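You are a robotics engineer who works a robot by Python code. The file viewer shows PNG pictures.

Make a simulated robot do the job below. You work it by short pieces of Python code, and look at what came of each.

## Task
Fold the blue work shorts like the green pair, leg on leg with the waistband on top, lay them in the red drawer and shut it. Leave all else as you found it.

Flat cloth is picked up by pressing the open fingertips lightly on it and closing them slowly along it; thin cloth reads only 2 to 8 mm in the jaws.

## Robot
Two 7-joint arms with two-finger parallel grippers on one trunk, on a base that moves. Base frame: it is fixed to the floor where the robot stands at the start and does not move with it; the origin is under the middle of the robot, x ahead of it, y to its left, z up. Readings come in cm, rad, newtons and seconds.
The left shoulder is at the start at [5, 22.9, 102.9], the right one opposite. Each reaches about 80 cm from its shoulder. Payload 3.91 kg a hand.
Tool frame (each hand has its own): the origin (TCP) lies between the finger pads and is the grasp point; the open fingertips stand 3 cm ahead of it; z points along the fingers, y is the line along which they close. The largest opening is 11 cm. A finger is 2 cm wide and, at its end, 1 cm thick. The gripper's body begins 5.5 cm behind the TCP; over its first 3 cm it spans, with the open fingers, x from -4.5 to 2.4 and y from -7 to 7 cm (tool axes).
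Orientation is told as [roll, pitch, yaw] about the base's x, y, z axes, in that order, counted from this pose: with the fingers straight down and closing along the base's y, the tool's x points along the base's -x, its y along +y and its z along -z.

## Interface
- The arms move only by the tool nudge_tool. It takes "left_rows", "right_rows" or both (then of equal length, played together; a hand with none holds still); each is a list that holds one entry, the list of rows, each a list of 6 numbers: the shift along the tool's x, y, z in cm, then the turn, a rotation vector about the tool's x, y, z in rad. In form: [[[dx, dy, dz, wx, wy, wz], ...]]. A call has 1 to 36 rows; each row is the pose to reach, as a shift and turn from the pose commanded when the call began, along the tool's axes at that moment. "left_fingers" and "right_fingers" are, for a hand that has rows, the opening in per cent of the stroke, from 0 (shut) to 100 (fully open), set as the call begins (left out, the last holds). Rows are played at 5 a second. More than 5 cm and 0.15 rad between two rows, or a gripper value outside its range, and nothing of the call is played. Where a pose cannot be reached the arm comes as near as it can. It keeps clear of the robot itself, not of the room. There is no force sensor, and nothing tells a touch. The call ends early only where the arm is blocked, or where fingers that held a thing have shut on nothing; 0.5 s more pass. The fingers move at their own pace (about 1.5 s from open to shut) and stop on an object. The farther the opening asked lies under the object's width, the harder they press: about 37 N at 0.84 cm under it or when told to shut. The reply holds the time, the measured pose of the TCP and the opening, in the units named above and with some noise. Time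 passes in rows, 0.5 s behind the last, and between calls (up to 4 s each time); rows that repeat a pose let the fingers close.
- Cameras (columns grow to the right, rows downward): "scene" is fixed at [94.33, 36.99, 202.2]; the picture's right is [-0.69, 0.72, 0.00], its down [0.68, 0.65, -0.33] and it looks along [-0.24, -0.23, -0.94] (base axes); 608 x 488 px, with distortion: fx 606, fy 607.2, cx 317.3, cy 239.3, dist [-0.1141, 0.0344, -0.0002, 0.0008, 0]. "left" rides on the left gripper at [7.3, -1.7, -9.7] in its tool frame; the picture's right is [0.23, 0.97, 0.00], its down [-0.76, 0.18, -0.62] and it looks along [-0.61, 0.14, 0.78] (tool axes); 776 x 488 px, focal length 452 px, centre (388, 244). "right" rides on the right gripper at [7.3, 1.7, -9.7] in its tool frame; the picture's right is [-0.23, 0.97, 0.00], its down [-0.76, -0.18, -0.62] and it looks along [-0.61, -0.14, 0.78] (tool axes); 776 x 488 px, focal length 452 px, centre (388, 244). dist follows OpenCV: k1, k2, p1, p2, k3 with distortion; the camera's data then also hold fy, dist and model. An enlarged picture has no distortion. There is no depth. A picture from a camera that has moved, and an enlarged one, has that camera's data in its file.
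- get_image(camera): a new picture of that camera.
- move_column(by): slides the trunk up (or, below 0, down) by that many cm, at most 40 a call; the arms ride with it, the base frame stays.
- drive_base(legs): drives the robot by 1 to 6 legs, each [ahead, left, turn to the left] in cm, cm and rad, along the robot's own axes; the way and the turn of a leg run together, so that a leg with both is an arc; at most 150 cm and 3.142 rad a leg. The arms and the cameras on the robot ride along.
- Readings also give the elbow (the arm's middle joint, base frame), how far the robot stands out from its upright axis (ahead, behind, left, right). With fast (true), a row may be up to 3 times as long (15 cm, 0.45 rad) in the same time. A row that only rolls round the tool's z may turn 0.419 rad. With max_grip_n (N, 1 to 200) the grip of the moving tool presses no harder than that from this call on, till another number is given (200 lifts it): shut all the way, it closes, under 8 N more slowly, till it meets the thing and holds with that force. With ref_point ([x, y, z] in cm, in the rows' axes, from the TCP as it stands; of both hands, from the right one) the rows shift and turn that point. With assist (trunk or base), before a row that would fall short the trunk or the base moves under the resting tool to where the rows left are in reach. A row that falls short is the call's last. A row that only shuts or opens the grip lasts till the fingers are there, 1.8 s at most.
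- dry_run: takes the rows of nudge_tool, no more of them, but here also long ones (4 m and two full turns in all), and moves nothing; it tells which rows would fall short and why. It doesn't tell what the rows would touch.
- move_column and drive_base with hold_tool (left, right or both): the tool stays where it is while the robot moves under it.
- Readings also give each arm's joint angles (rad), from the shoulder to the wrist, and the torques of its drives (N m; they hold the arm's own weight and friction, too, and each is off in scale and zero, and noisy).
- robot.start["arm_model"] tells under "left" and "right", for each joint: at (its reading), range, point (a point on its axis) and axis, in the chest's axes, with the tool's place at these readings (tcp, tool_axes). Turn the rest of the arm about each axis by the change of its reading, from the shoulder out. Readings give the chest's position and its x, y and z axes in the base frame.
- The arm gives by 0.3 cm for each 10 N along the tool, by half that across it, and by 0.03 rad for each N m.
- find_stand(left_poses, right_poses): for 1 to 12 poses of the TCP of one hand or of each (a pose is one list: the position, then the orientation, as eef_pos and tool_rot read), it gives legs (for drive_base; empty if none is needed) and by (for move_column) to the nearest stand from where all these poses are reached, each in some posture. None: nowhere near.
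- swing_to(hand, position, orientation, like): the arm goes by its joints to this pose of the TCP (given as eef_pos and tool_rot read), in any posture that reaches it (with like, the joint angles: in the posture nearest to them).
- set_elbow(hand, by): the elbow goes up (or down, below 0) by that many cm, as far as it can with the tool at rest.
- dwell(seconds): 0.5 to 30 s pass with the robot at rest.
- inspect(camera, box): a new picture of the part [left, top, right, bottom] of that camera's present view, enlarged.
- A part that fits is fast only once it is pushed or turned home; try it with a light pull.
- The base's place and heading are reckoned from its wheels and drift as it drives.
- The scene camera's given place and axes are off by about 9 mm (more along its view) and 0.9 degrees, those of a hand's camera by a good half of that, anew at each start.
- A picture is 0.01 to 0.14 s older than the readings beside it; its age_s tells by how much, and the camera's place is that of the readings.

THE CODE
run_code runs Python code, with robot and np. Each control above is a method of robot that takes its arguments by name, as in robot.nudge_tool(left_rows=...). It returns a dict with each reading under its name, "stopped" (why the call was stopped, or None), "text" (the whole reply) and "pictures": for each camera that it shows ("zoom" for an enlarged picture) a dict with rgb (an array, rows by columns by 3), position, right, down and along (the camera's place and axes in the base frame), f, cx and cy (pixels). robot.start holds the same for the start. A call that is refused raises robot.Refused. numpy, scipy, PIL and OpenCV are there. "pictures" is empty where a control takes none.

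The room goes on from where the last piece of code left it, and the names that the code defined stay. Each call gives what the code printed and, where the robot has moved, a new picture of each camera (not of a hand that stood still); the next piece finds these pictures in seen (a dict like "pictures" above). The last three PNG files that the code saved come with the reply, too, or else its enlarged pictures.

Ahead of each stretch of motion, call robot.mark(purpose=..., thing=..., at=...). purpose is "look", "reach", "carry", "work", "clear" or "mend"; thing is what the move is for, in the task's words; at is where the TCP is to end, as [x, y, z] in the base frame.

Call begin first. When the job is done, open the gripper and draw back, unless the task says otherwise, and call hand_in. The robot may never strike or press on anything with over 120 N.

Request:
begin()

```text
The code runs in /workdir/runs/start0.
t: 0.0
left_eef_pos: [47.72, 26.07, 98.48]
left_tool_rot: [-0.002, 0.005, -0.003]
left_gripper_width: 10.99
left_joint angles: [2.054, 0.845, -1.791, 1.602, -1.244, 1.712, -2.4]
left_joint torques: [14.77, -2.79, 7.58, -1.78, -0.03, 0.19, 0.13]
left_elbow: [24.71, 44.79, 112.7]
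right_eef_pos: [40.15, -10.88, 101.58]
right_tool_rot: [0.002, 0.009, -0.007]
right_gripper_width: 10.99
right_joint angles: [1.936, 0.578, -1.445, 1.791, -1.183, 1.81, -1.854]
right_joint torques: [16.04, -0.51, 6.66, -2.68, 0.02, -0.02, -0.06]
right_elbow: [30.2, -38.09, 112.7]
trunk travel left (down, up): [-24.9, 25.4]
robot x, y, heading: [0.14, -0.14, 0.001]
stands out: [52.0, 30.0, 52.0, 44.0]
chest position: [-0.01, 0.02, 102.87]
chest axes: [[1.0, 0.0, 0.0], [0.0, 1.0, 0.0], [0.0, 0.0, 1.0]]
at 0 s; pictures: scene, right, left
```

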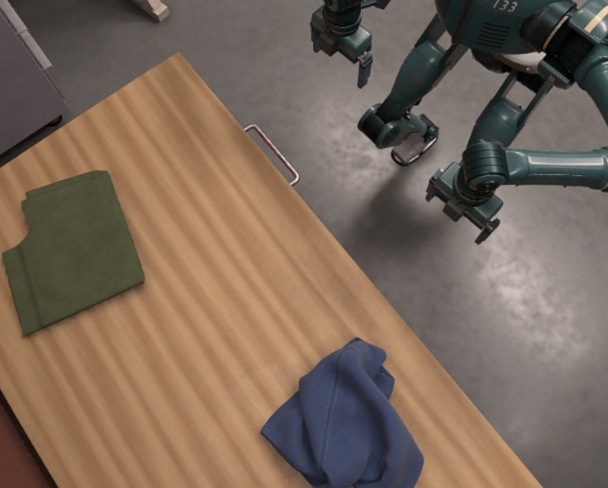

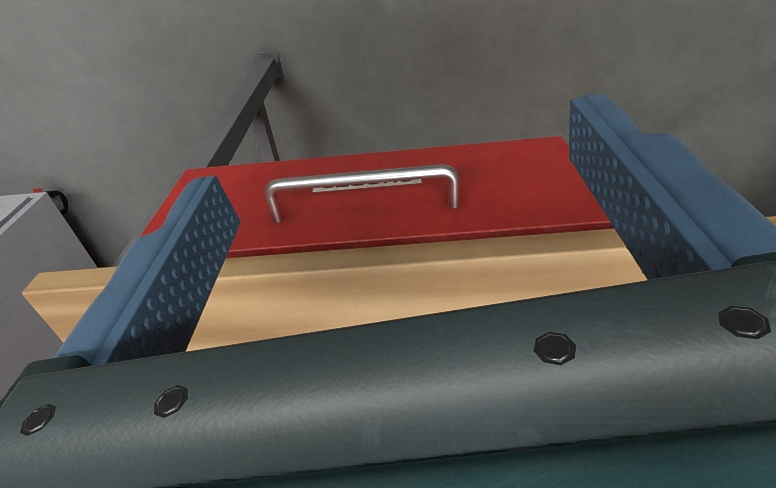

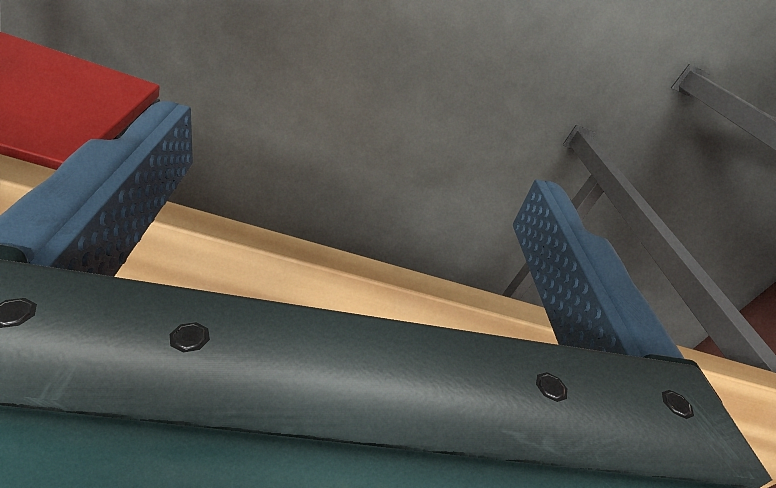

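```python
import numpy as np, cv2
from PIL import Image
print(robot.start.keys())
for k,v in robot.start['pictures'].items():
    print(k,{a:(b if a!='rgb' else b.shape) for a,b in v.items()})
print(robot.start['arm_model'])
print(robot.start['text'])
r=robot.inspect(camera='scene',box=[240,320,450,488])
r=robot.inspect(camera='scene',box=[0,160,190,350])
```

```text
dict_keys(['stopped', 'text', 't', 'left_eef_pos', 'left_tool_rot', 'left_gripper_width', 'left_joint angles', 'left_joint torques', 'left_elbow', 'right_eef_pos', 'right_tool_rot', 'right_gripper_width', 'right_joint angles', 'right_joint torques', 'right_elbow', 'trunk travel left (down, up)', 'robot x, y, heading', 'stands out', 'chest position', 'chest axes', 'pictures', 'arm_model'])
scene {'position': array([ 94.33,  36.99, 202.2 ]), 'right': array([-0.6921,  0.7218,  0.    ]), 'down': array([ 0.6814,  0.6533, -0.3299]), 'along': array([-0.2382, -0.2283, -0.944 ]), 'f': 606.0, 'cx': 317.3, 'cy': 239.3, 'fy': 607.2, 'dist': array([-0.1141,  0.0344, -0.0002,  0.0008,  0.    ]), 'model': 'radial', 'age_s': 0.096, 'rgb': (488, 608, 3)}
right {'position': array([ 32.99,  -9.07, 111.33]), 'right': array([2.333e-01, 9.725e-01, 7.000e-04]), 'down': array([ 0.7664, -0.1843,  0.6153]), 'along': array([ 0.5984, -0.143 , -0.7884]), 'f': 451.7, 'cx': 388.0, 'cy': 244.0, 'age_s': 0.094, 'rgb': (488, 776, 3)}
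left {'position': array([ 40.38,  24.31, 108.2 ]), 'right': array([-0.2244,  0.9745,  0.0012]), 'down': array([0.7668, 0.1758, 0.6174]), 'along': array([ 0.6014,  0.1395, -0.7867]), 'f': 451.7, 'cx': 388.0, 'cy': 244.0, 'age_s': 0.106, 'rgb': (488, 776, 3)}
{'left': {'at': [2.05425, 0.84439, -1.79018, 1.60204, -1.24407, 1.71164, -2.39948], 'range': [[-1.15192, 2.96706], [-0.40143, 2.56563], [-2.56563, 2.56563], [0.03491, 2.51327], [-2.86234, 2.86234], [-2.00713, 2.00713], [-3.00197, 3.00197]], 'point': [[5.0, 16.46, 0.0], [5.0, 22.9, 0.0], [10.47, 29.85, 2.87], [24.72, 44.78, 9.86], [32.94, 39.79, 11.8], [47.8, 26.09, 14.59], [47.77, 26.09, 9.09]], 'axis': [[0.0, -1.0, 0.0], [-0.4649, 0.0, 0.8854], [-0.5881, -0.7476, -0.3088], [0.3097, 0.1446, -0.9398], [-0.7285, 0.6713, -0.1368], [0.6781, 0.7349, -0.005], [0.0061, 0.0011, 1.0]], 'slides': [False, False, False, False, False, False, False], 'tcp': [47.69, 26.07, -4.41], 'tool_axes': [[-1.0, 0.0031, 0.0061], [0.0031, 1.0, -0.0012], [-0.0061, -0.0011, -1.0]]}, 'right': {'at': [1.93505, 0.57683, -1.44566, 1.79088, -1.18351, 1.80991, -1.85354], 'range': [[-1.15192, 2.96706], [-0.40143, 2.56563], [-2.56563, 2.56563], [0.03491, 2.51327], [-2.86234, 2.86234], [-2.00713, 2.00713], [-3.00197, 3.00197]], 'point': [[5.0, -16.46, 0.0], [5.0, -22.9, 0.0], [12.28, -27.97, 2.78], [30.2, -38.14, 9.87], [34.61, -29.91, 12.87], [40.3, -10.93, 17.7], [40.26, -10.91, 12.2]], 'axis': [[0.0, -1.0, 0.0], [0.3562, 0.0, -0.9344], [0.7832, -0.5454, 0.2986], [-0.4171, -0.1047, 0.9028], [0.2791, 0.9306, 0.2368], [-0.9584, 0.2852, 0.0086], [-0.0082, 0.0024, -1.0]], 'slides': [False, False, False, False, False, False, False], 'tcp': [40.15, -10.88, -1.3], 'tool_axes': [[-0.9999, 0.0065, 0.0082], [0.0065, 1.0, 0.0024], [-0.0082, 0.0024, -1.0]]}}
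t: 0.0
left_eef_pos: [47.72, 26.07, 98.48]
left_tool_rot: [-0.002, 0.005, -0.003]
left_gripper_width: 10.99
left_joint angles: [2.054, 0.845, -1.791, 1.602, -1.244, 1.712, -2.4]
left_joint torques: [14.77, -2.79, 7.58, -1.78, -0.03, 0.19, 0.13]
left_elbow: [24.71, 44.79, 112.7]
right_eef_pos: [40.15, -10.88, 101.58]
right_tool_rot: [0.002, 0.009, -0.007]
right_gripper_width: 10.99
right_joint angles: [1.936, 0.578, -1.445, 1.791, -1.183, 1.81, -1.854]
right_joint torques: [16.04, -0.51, 6.66, -2.68, 0.02, -0.02, -0.06]
right_elbow: [30.2, -38.09, 112.7]
trunk travel left (down, up): [-24.9, 25.4]
robot x, y, heading: [0.14, -0.14, 0.001]
stands out: [52.0, 30.0, 52.0, 44.0]
chest position: [-0.01, 0.02, 102.87]
chest axes: [[1.0, 0.0, 0.0], [0.0, 1.0, 0.0], [0.0, 0.0, 1.0]]
at 0 s; pictures: 002_zoom.png, 003_zoom.png
```

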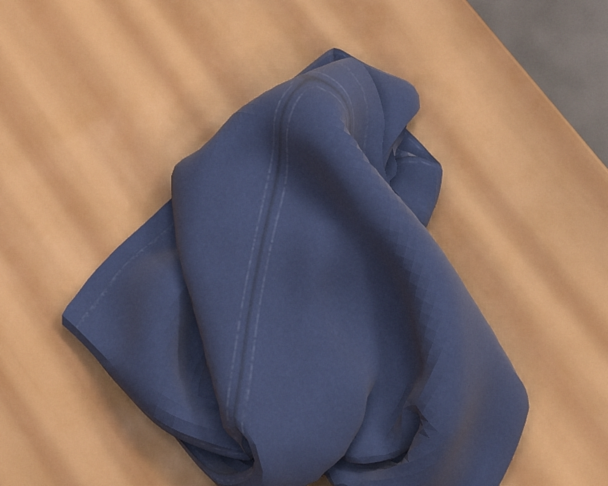

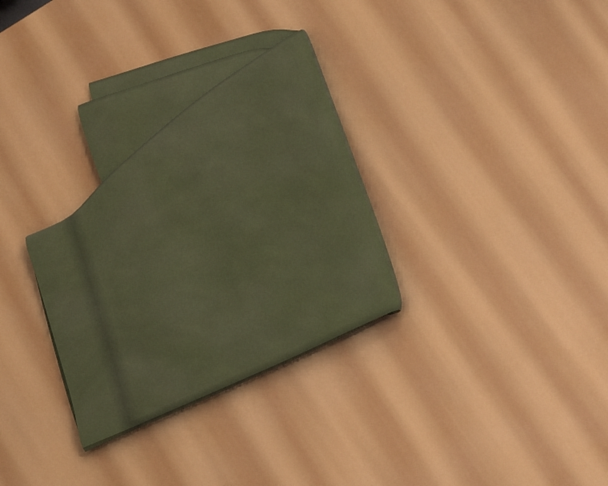

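```python
from scipy.spatial.transform import Rotation as Rot
def ray(p,u,v):
    if 'dist' in p and p.get('dist') is not None:
        K=np.array([[p['f'],0,p['cx']],[0,p.get('fy',p['f']),p['cy']],[0,0,1]])
        xy=cv2.undistortPoints(np.array([[[u,v]]],float),K,np.array(p['dist'],float))[0,0]
    else:
        xy=np.array([(u-p['cx'])/p['f'],(v-p['cy'])/p.get('fy',p['f'])])
    d=np.array(p['along'])+xy[0]*np.array(p['right'])+xy[1]*np.array(p['down'])
    return np.array(p['position'],float),d/np.linalg.norm(d)
def onz(p,u,v,z):
    o,d=ray(p,u,v); return o+d*(z-o[2])/d[2]
def tri(*obs):
    A=np.zeros((3,3));b=np.zeros(3);rs=[]
    for p,u,v in obs:
        o,d=ray(p,u,v);M=np.eye(3)-np.outer(d,d);A+=M;b+=M@o;rs.append((o,M))
    x=np.linalg.solve(A,b)
    return x,[float(np.linalg.norm(M@(x-o))) for o,M in rs]
def proj(p,X):
    X=np.atleast_2d(np.array(X,float))-np.array(p['position'])
    x=X@p['right']/(X@p['along']);y=X@p['down']/(X@p['along'])
    if p.get('dist') is not None:
        k1,k2,p1,p2,k3=p['dist'];r2=x*x+y*y;s=1+k1*r2+k2*r2**2+k3*r2**3
        x,y=x*s+2*p1*x*y+p2*(r2+2*x*x),y*s+p1*(r2+2*y*y)+2*p2*x*y
    return np.stack([p['cx']+p['f']*x,p['cy']+p.get('fy',p['f'])*y],-1)
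S=robot.start['pictures']
np.set_printoptions(precision=2,suppress=True)
print('corner',tri((S['scene'],180,52),(S['right'],23,292)))
print('handle1',tri((S['scene'],254,126),(S['right'],272,187)))
print('handle2',tri((S['scene'],297,178),(S['right'],454,171)))
for n in S: Image.fromarray(S[n]['rgb']).resize((S[n]['rgb'].shape[1]*2,976),Image.LANCZOS).save(f's_{n}.png')
```

```text
corner (array([ 52.85, -48.14,  82.09]), [0.5000837118374931, 0.5000837118374672])
handle1 (array([ 51.83, -24.83,  74.39]), [0.001530329429302429, 0.0015303294292827846])
handle2 (array([54.37, -7.85, 74.01]), [0.0017140116465565024, 0.0017140116465584323])
at 0 s; pictures: s_scene.png, s_right.png, s_left.png
```

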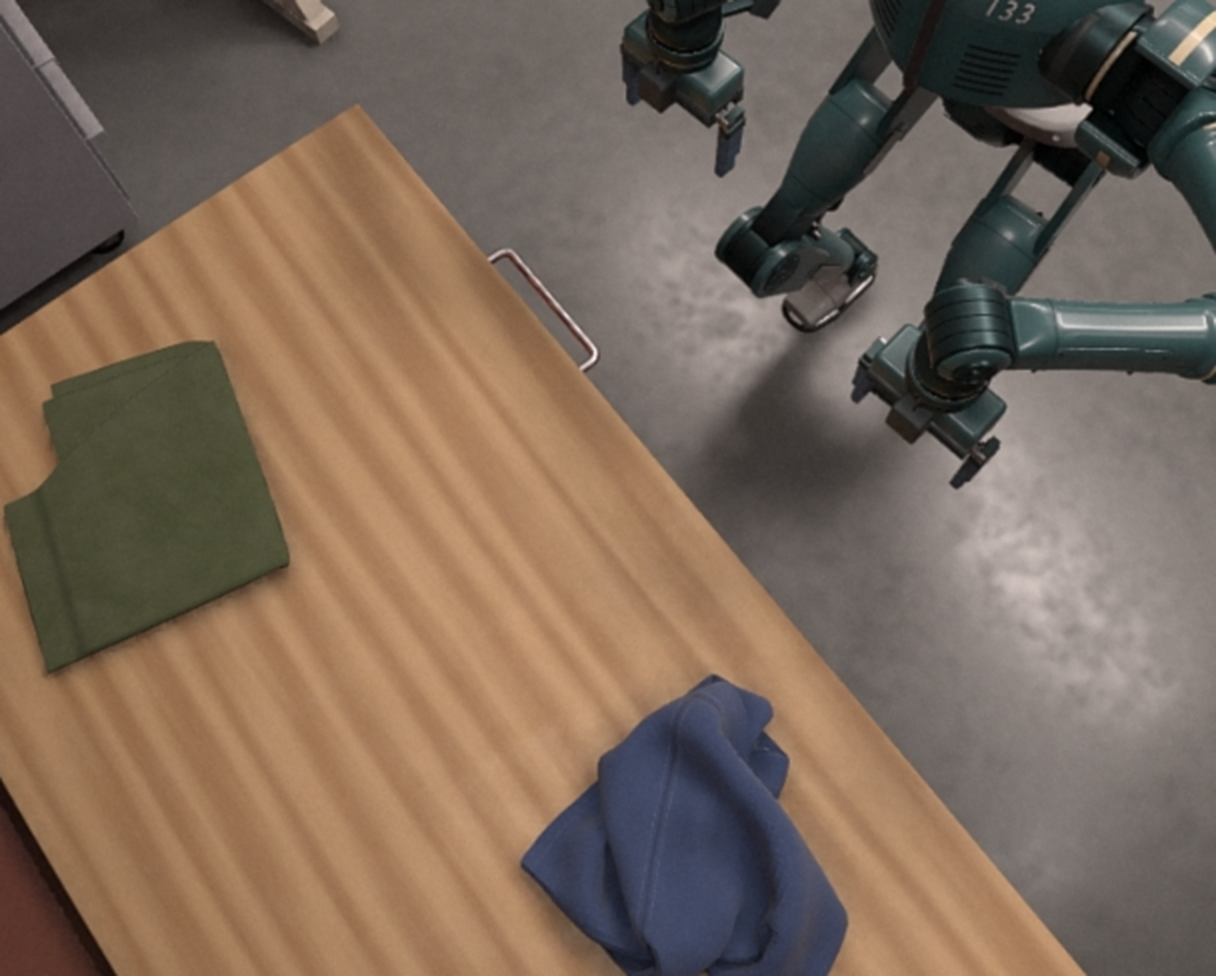

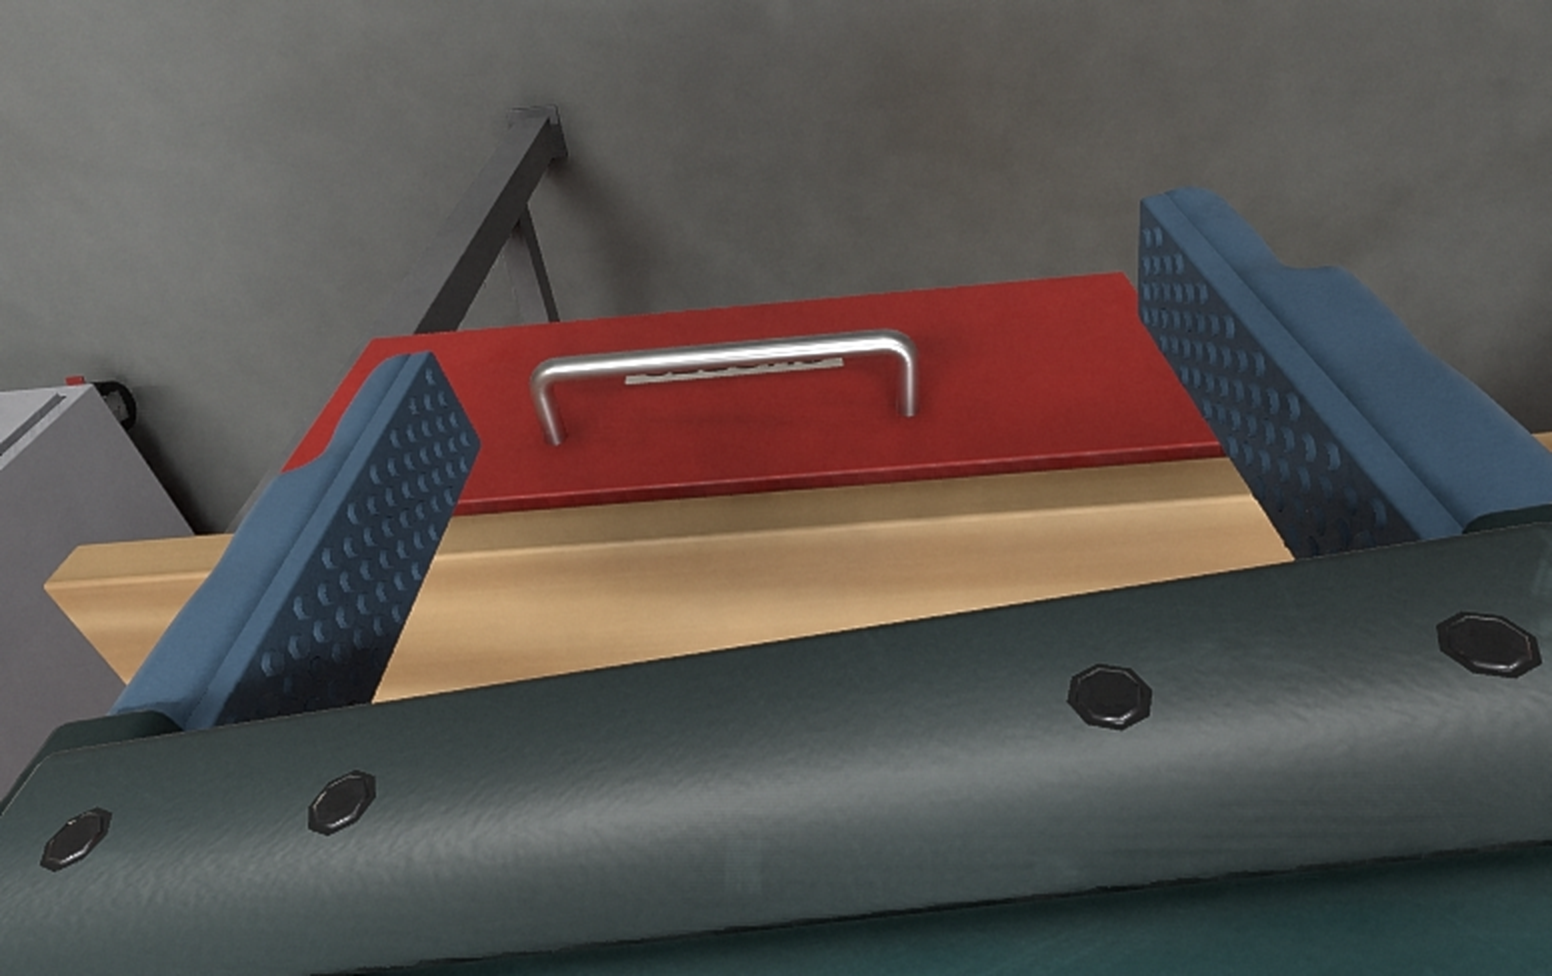

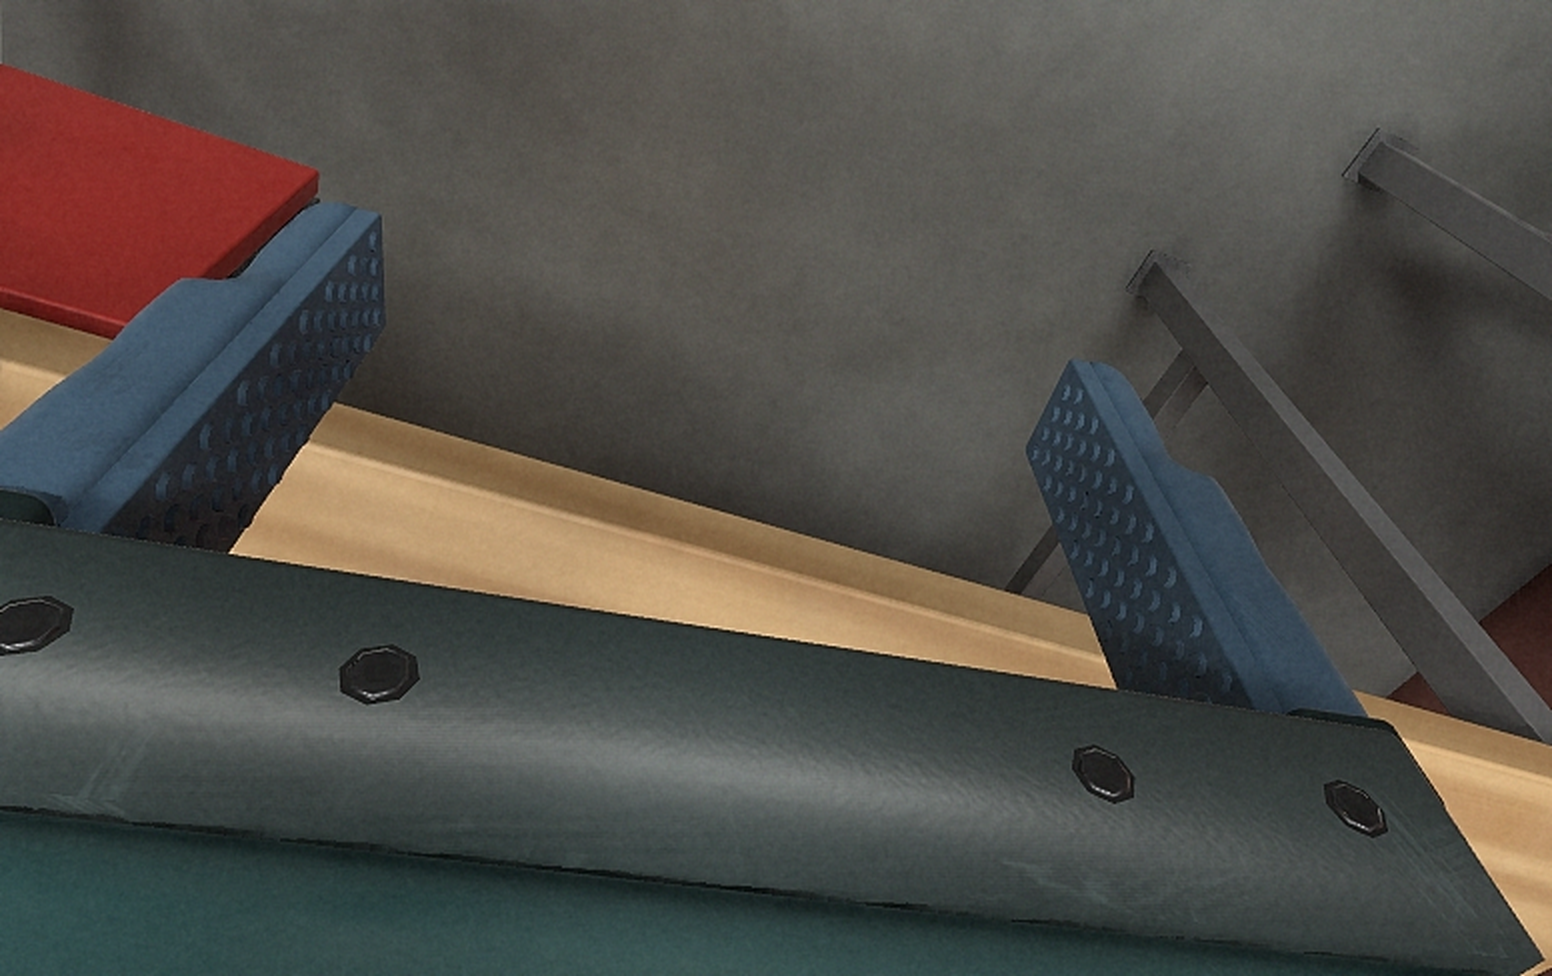

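```python
ZT=82.
sc=S['scene']
for n,(u,v) in dict(corner=(179.5,52),edgeN=(544,488),edgeM=(360,267),edgeR=(0,167),far1=(0,388),far2=(58,488),g1=(107,170),g2=(144,283),g3=(24,336),g4=(3,253),g5=(23,201),b1=(357,337),b2=(261,431),b3=(423,459),b4=(395,379)).items():
    print(n,onz(sc,u,v,ZT))
# table top edge from hand cameras
for n,pts in dict(right=[(23,292),(300,272),(600,249)],left=[(160,222),(540,329),(770,388)]).items():
    for u,v in pts: print(n,onz(S[n],u,v,ZT))
def topview(p,z=82,x0=40,x1=140,y0=-60,y1=90,s=8,grid=True):
    # picture: up = +x, left = +y
    H=int((x1-x0)*s);W=int((y1-y0)*s)
    xs=x1-(np.arange(H)+.5)/s; ys=y1-(np.arange(W)+.5)/s
    X,Y=np.meshgrid(xs,ys,indexing='ij')
    P=np.stack([X.ravel(),Y.ravel(),np.full(X.size,z)],-1)
    uv=proj(p,P).reshape(H,W,2).astype(np.float32)
    front=((P-p['position'])@p['along']).reshape(H,W)>0
    uv[~front]=-10
    im=cv2.remap(np.ascontiguousarray(p['rgb']),uv[...,0],uv[...,1],cv2.INTER_CUBIC)
    if grid:
        ov=im.copy()
        for x in range(int(np.ceil(x0/10))*10,int(x1)+1,10):
            r=int((x1-x)*s);cv2.line(ov,(0,r),(W,r),(255,255,255),1);cv2.putText(im,str(x),(2,r-2),0,.45,(255,255,0),1);cv2.putText(ov,str(x),(2,r-2),0,.45,(255,255,0),1)
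        for y in range(int(np.ceil(y0/10))*10,int(y1)+1,10):
            c=int((y1-y)*s);cv2.line(ov,(c,0),(c,H),(255,255,255),1);cv2.putText(im,str(y),(c+2,12),0,.45,(255,255,0),1);cv2.putText(ov,str(y),(c+2,12),0,.45,(255,255,0),1)
        im=cv2.addWeighted(im,.7,ov,.3,0)
    return im
Image.fromarray(topview(sc)).save('top.png')
```

```text
corner [ 52.6  -48.85  82.  ]
edgeN [70.25 73.34 82.  ]
edgeM [62.26 18.49 82.  ]
edgeR [101.35 -56.09  82.  ]
far1 [130.82 -16.21  82.  ]
far2 [134.32   6.91  82.  ]
g1 [ 84.63 -37.13  82.  ]
g2 [ 95.75 -11.36  82.  ]
g3 [120.71 -20.96  82.  ]
g4 [113.05 -38.72  82.  ]
g5 [102.59 -45.25  82.  ]
b1 [73.4 27.9 82. ]
b2 [99.47 26.98 82.  ]
b3 [81.93 52.84 82.  ]
b4 [74.36 38.92 82.  ]
right [ 52.91 -47.51  82.  ]
right [ 56.46 -22.51  82.  ]
right [59.88  2.62 82.  ]
left [62.09 12.74 82.  ]
left [66.58 43.88 82.  ]
left [69.57 69.68 82.  ]
at 0 s; pictures: top.png
```

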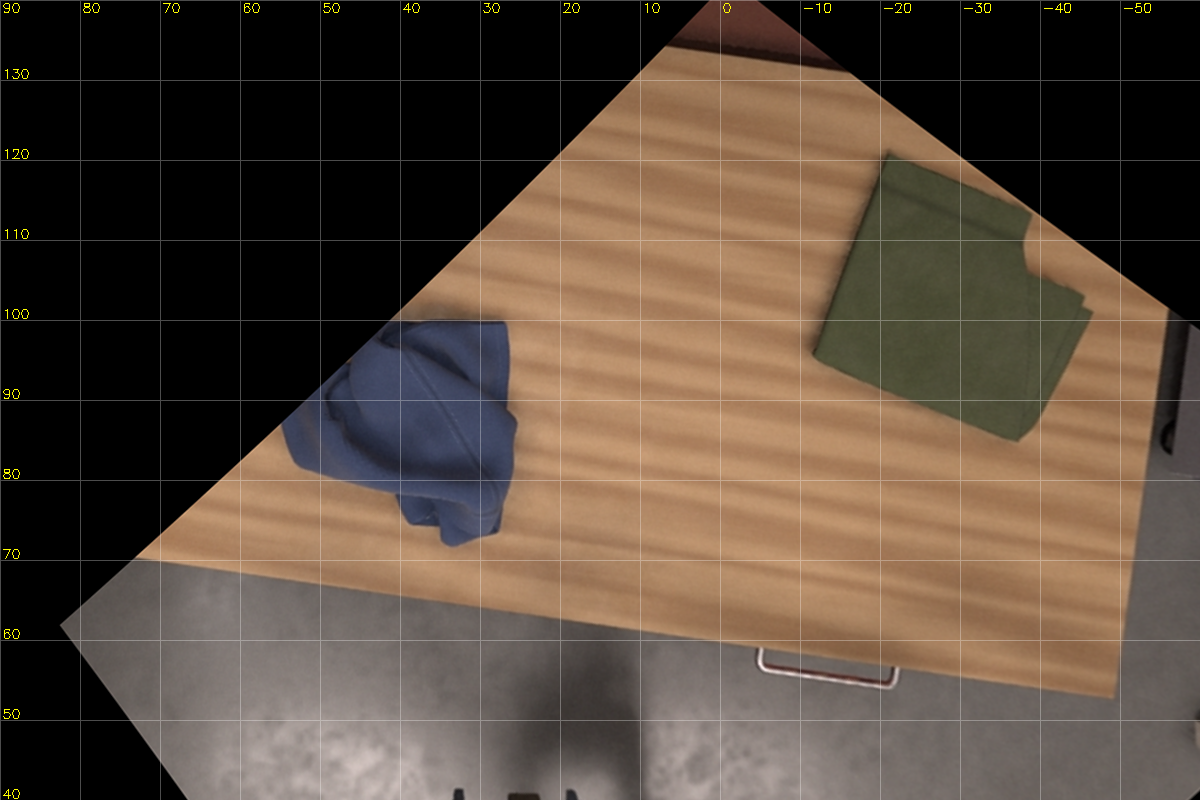

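```python
def enh(rgb,g=0.6,lo=None,hi=None):
    a=rgb.astype(float)/255
    return (np.clip(a,0,1)**g*255).astype(np.uint8)
def zoom(box,name,cam='scene',up=2,gain=1.7):
    r=robot.inspect(camera=cam,box=box)
    p=r['pictures']['zoom']
    im=np.clip(p['rgb'].astype(float)*gain,0,255).astype(np.uint8)
    Image.fromarray(im).resize((im.shape[1]*up,im.shape[0]*up),Image.LANCZOS).save(name)
    return p
z1=zoom([315,330,425,418],'z1.png')
z2=zoom([255,400,365,488],'z2.png')
z3=zoom([325,400,435,488],'z3.png')
```

```text
at 0 s; pictures: z1.png, z2.png, z3.png
```

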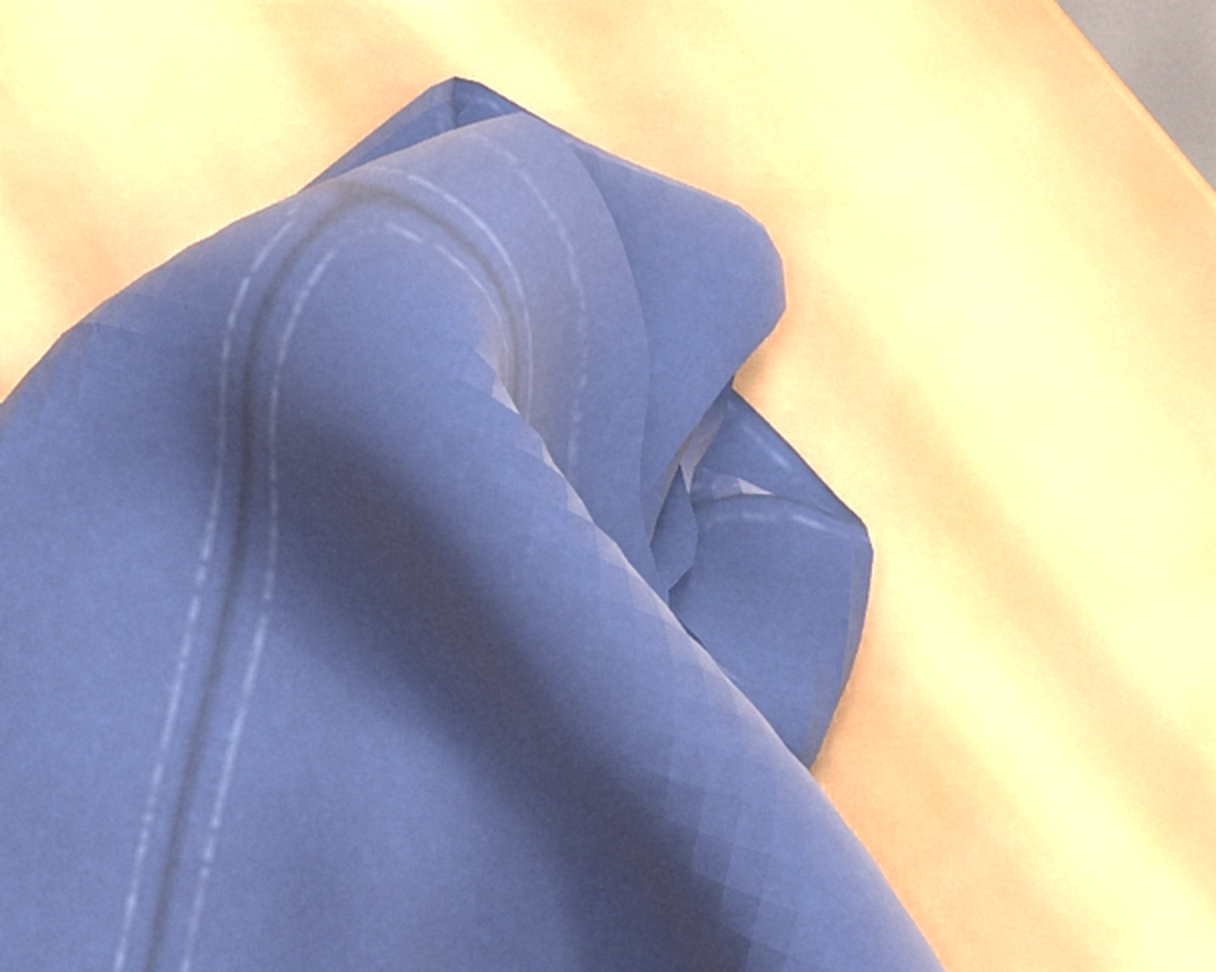

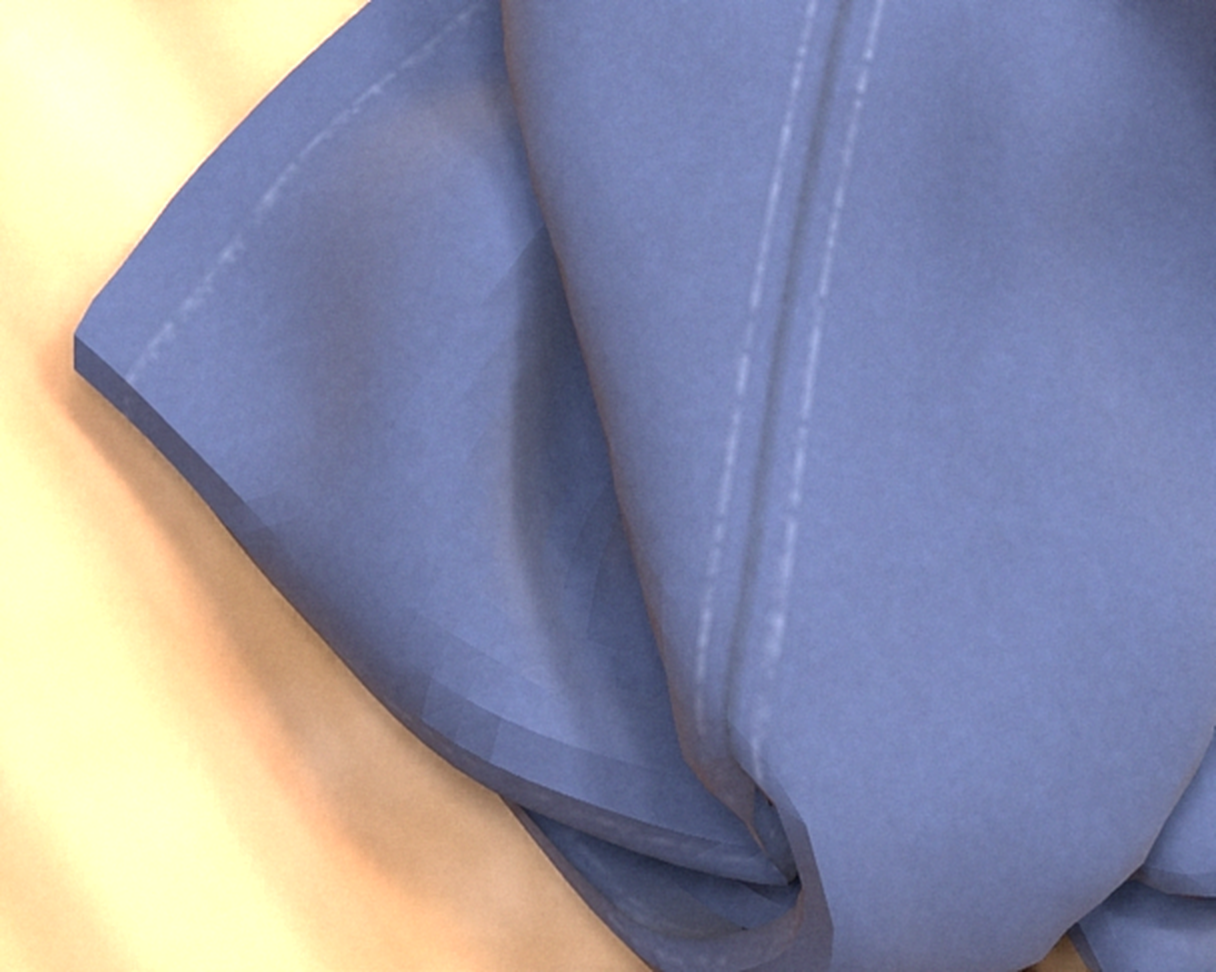

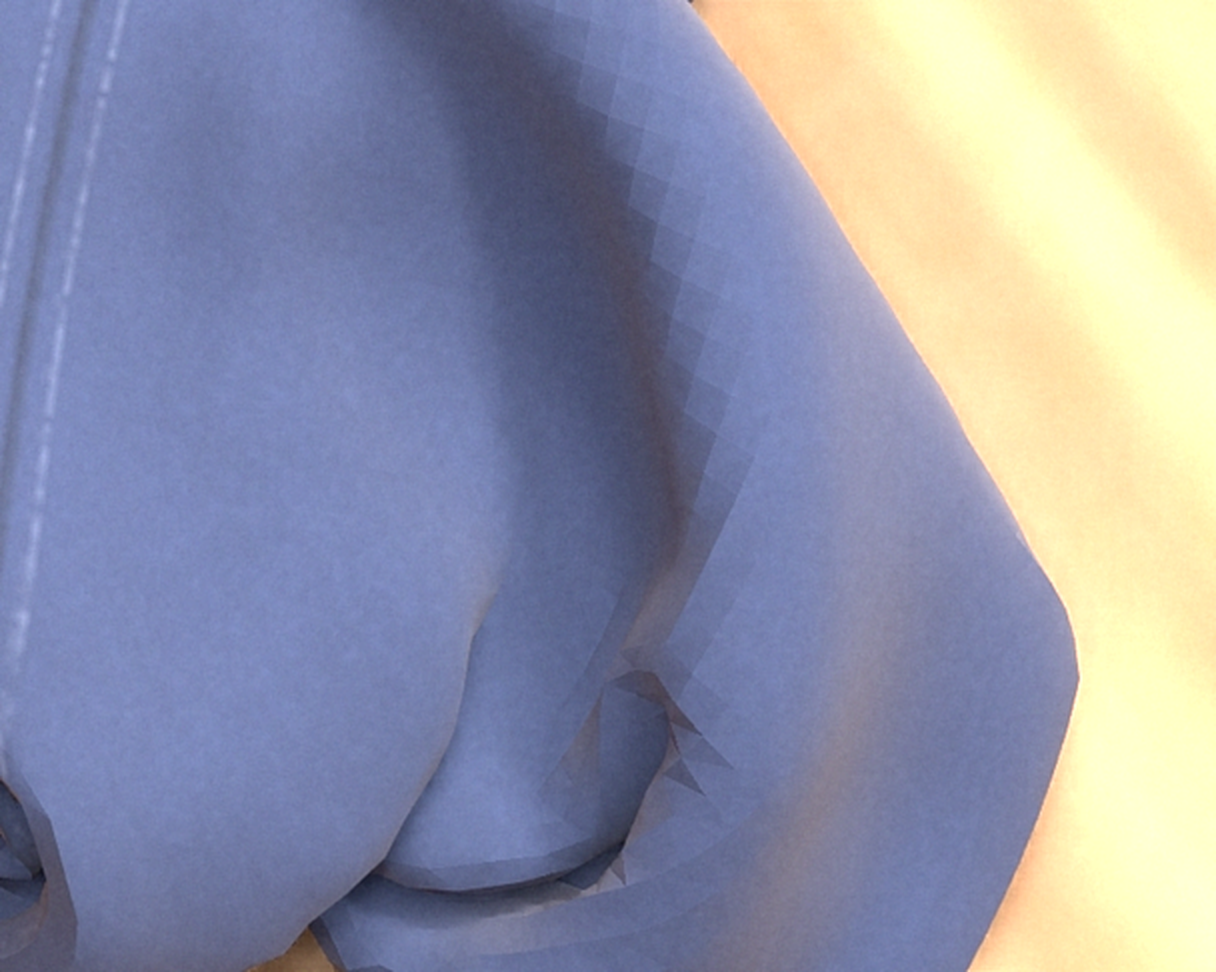

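```python
zr=zoom([300,0,608,248],'z1.png',gain=1.5)
for n,(u,v,z) in dict(kneeR=(360,125,45),kneeR2=(360,125,55),footR=(393,160,3),chest=(438,15,100),chest2=(455,40,90),pelvis=(480,60,75)).items(): print(n,onz(sc,u,v,z))
print(proj(sc,[[0,0,0],[0,0,50],[0,0,103],[20,0,82],[20,-10,45],[20,10,45]]))
```

```text
kneeR [ 20.16 -16.64  45.  ]
kneeR2 [ 24.87 -13.23  55.  ]
footR [  2.72 -12.43   3.  ]
chest [ 15.13  -3.89 100.  ]
chest2 [10.13 -0.65 90.  ]
pelvis [-0.81  2.74 75.  ]
[[422.31 180.04]
 [449.9  107.69]
 [499.52 -24.17]
 [423.66  87.93]
 [377.14 138.45]
 [429.25 181.68]]
at 0 s; pictures: z1.png
```

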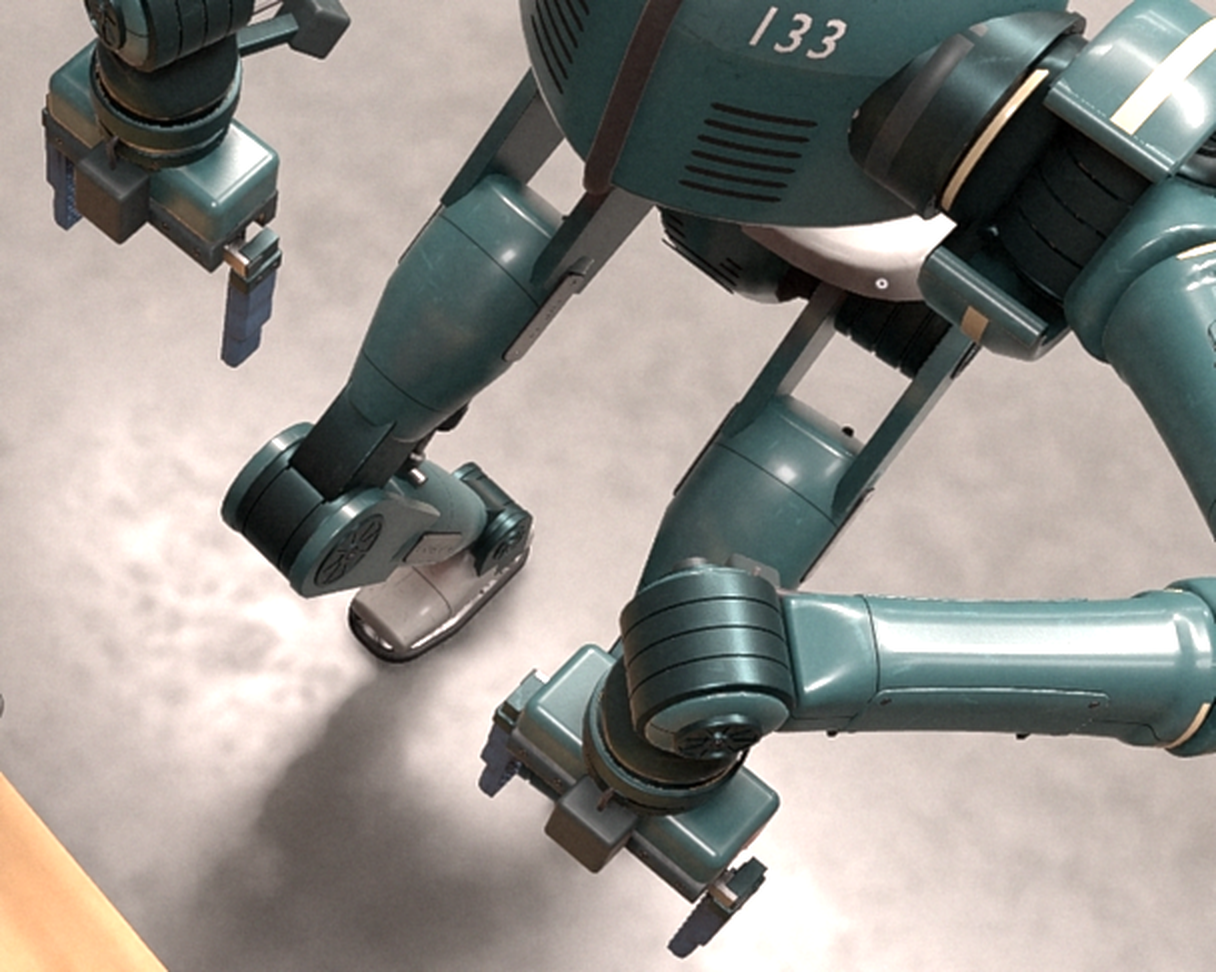

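```python
H=-0.143
RT=Rot.from_euler('z',H).as_matrix()   # table axes in base
def T2B(p): return RT@np.array(p,float)
def B2T(p): return RT.T@np.array(p,float)
print('leg L',B2T(onz(S['left'],573,137,0)),'other',B2T(onz(S['left'],680,80,0)),'leg R',B2T(onz(S['right'],270,62,0)))
R0=np.diag([-1.,1,-1])
def rpy2R(r): return Rot.from_euler('xyz',r).as_matrix()@R0
def R2rpy(R): return Rot.from_matrix(R@R0).as_euler('xyz')
def camT(p):
    q=dict(p)
    for k in ('position','right','down','along'): q[k]=RT.T@np.array(p[k],float)
    return q
# drawer front
for n,(u,v) in dict(bl=(186,169),br=(561,137),tl=(230,250),tr=(608,222)).items():
    o,d=ray(camT(S['right']),u,v)
    for uu in (58.5,59,59.5): print(n,o+d*(uu-o[0])/d[0],end=' ')
    print()
print(B2T([51.83,-24.83,74.4]),B2T([54.37,-7.85,74]))
print(tri((camT(S['right']),561,137),(camT(S['left']),159,86)))
```

```text
leg L [65.94 92.32  0.  ] other [ 44.6  107.35   0.  ] leg R [ 63.2  -35.09   0.  ]
bl [ 58.5  -31.52  61.74] bl [ 59.   -32.08  60.73] bl [ 59.5  -32.63  59.72] 
br [58.5  13.92 61.71] br [59.   14.29 60.7 ] br [59.5  14.66 59.69] 
tl [ 58.5  -21.13  78.89] tl [ 59.   -21.47  78.23] tl [ 59.5  -21.82  77.57] 
tr [58.5  12.86 78.9 ] tr [59.   13.21 78.24] tr [59.5  13.56 77.58] 
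[ 54.84 -17.19  74.4 ] [54.93 -0.02 74.  ]
(array([58.95, 13.89, 62.06]), [0.5591781257191564, 0.5591781257191735])
at 0 s; pictures: none, as the robot has not moved
```

```python
last=dict(robot.start)
def upd(r):
    global last
    last=dict(last); last.update({k:v for k,v in r.items() if k!='pictures'})
    return r
def stat():
    for h in ('left','right'):
        R=RT.T@rpy2R(last[h+'_tool_rot'])
        print(h,'T',B2T(last[h+'_eef_pos']),'rpy',R2rpy(R),'w',last[h+'_gripper_width'],'elb',B2T(last[h+'_elbow']),'q',last[h+'_joint angles'])
    b=last['robot x, y, heading']
    print('base T',B2T([b[0],b[1],0])[:2],round(b[2]-H,3),'chest z',last['chest position'][2],'stopped',last['stopped'],'t',last['t'],last['stands out'])
def leg_to(u,v,hd=0.):
    b=last['robot x, y, heading'];tg=T2B([u,v,0])[:2]-np.array(b[:2]);th=H+hd-b[2]
    c,s=np.cos(b[2]),np.sin(b[2]);d=np.array([c*tg[0]+s*tg[1],-s*tg[0]+c*tg[1]])
    V=np.eye(2) if abs(th)<1e-4 else np.array([[np.sin(th),-(1-np.cos(th))],[1-np.cos(th),np.sin(th)]])/th
    a=np.linalg.solve(V,d);return [float(a[0]),float(a[1]),float(th)]
robot.mark(purpose='reach',thing='blue work shorts',at=T2B([60,58,118]).tolist())
upd(robot.move_column(by=19))
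upd(robot.drive_base(legs=[leg_to(13,33)]))
stat()
```

```text
left T [ 60.68  59.87 117.49] rpy [-0.    0.01 -0.  ] w 10.99 elb [ 37.67  78.57 131.7 ] q [2.049, 0.845, -1.785, 1.602, -1.248, 1.712, -2.398]
right T [ 53.24  22.9  120.58] rpy [ 0.    0.01 -0.  ] w 10.99 elb [ 43.37  -4.35 131.79] q [1.934, 0.578, -1.447, 1.792, -1.183, 1.808, -1.854]
base T [12.87 33.65] 0.002 chest z 121.93 stopped None t 6.4 [52.0, 30.0, 52.0, 44.0]
at 6 s; pictures: scene, right, left
```

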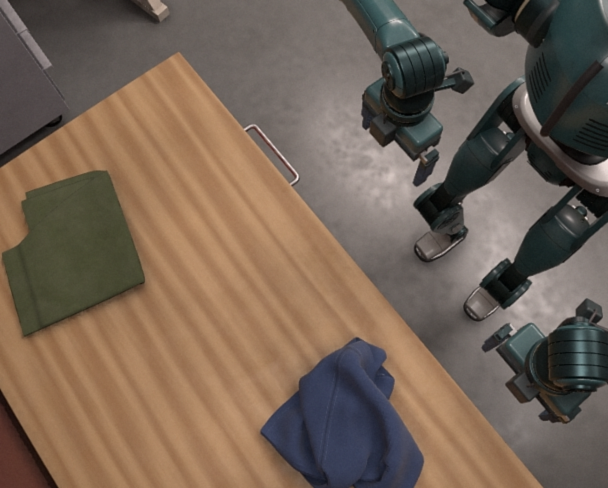

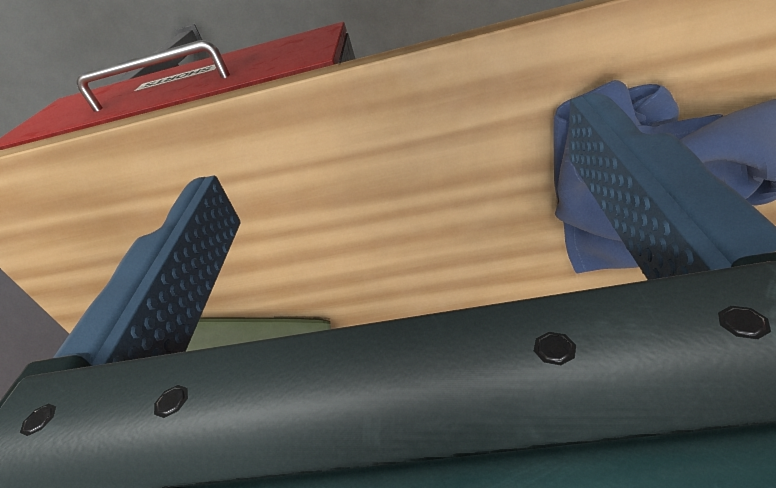

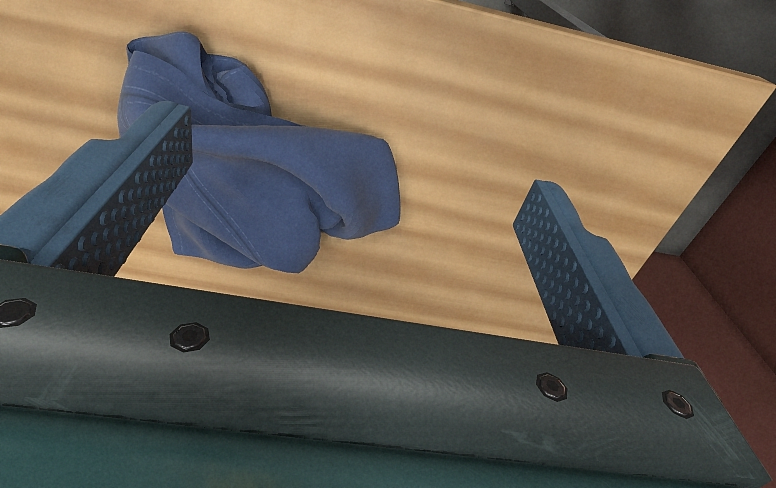

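```python
P1={k:camT(v) for k,v in seen.items()}
def zoom(box,name,cam='scene',up=2,gain=1.5,rot=False):
    r=robot.inspect(camera=cam,box=box)
    p=r['pictures']['zoom']
    im=np.clip(p['rgb'].astype(float)*gain,0,255).astype(np.uint8)
    Image.fromarray(im).resize((int(im.shape[1]*up),int(im.shape[0]*up)),Image.LANCZOS).save(name)
    q=camT(p);q['up']=up
    q['f']=p['f']*up;q['cx']=p['cx']*up;q['cy']=p['cy']*up
    if 'fy' in p:q['fy']=p['fy']*up
    return q
zl=zoom([105,15,305,141],'z1.png','left')
zl2=zoom([60,20,470,290],'z2.png','left')
zr=zoom([560,60,776,220],'z3.png','right')
print({k:v for k,v in zl.items() if k!='rgb'})
```

```text
{'position': array([ 53.38,  58.06, 127.21]), 'right': array([-0.23,  0.97,  0.  ]), 'down': array([0.77, 0.18, 0.62]), 'along': array([ 0.6 ,  0.14, -0.79]), 'f': 3499.0, 'cx': 2193.6, 'cy': 1773.8, 'age_s': 0.104, 'up': 2}
at 6 s; pictures: z1.png, z2.png, z3.png
```

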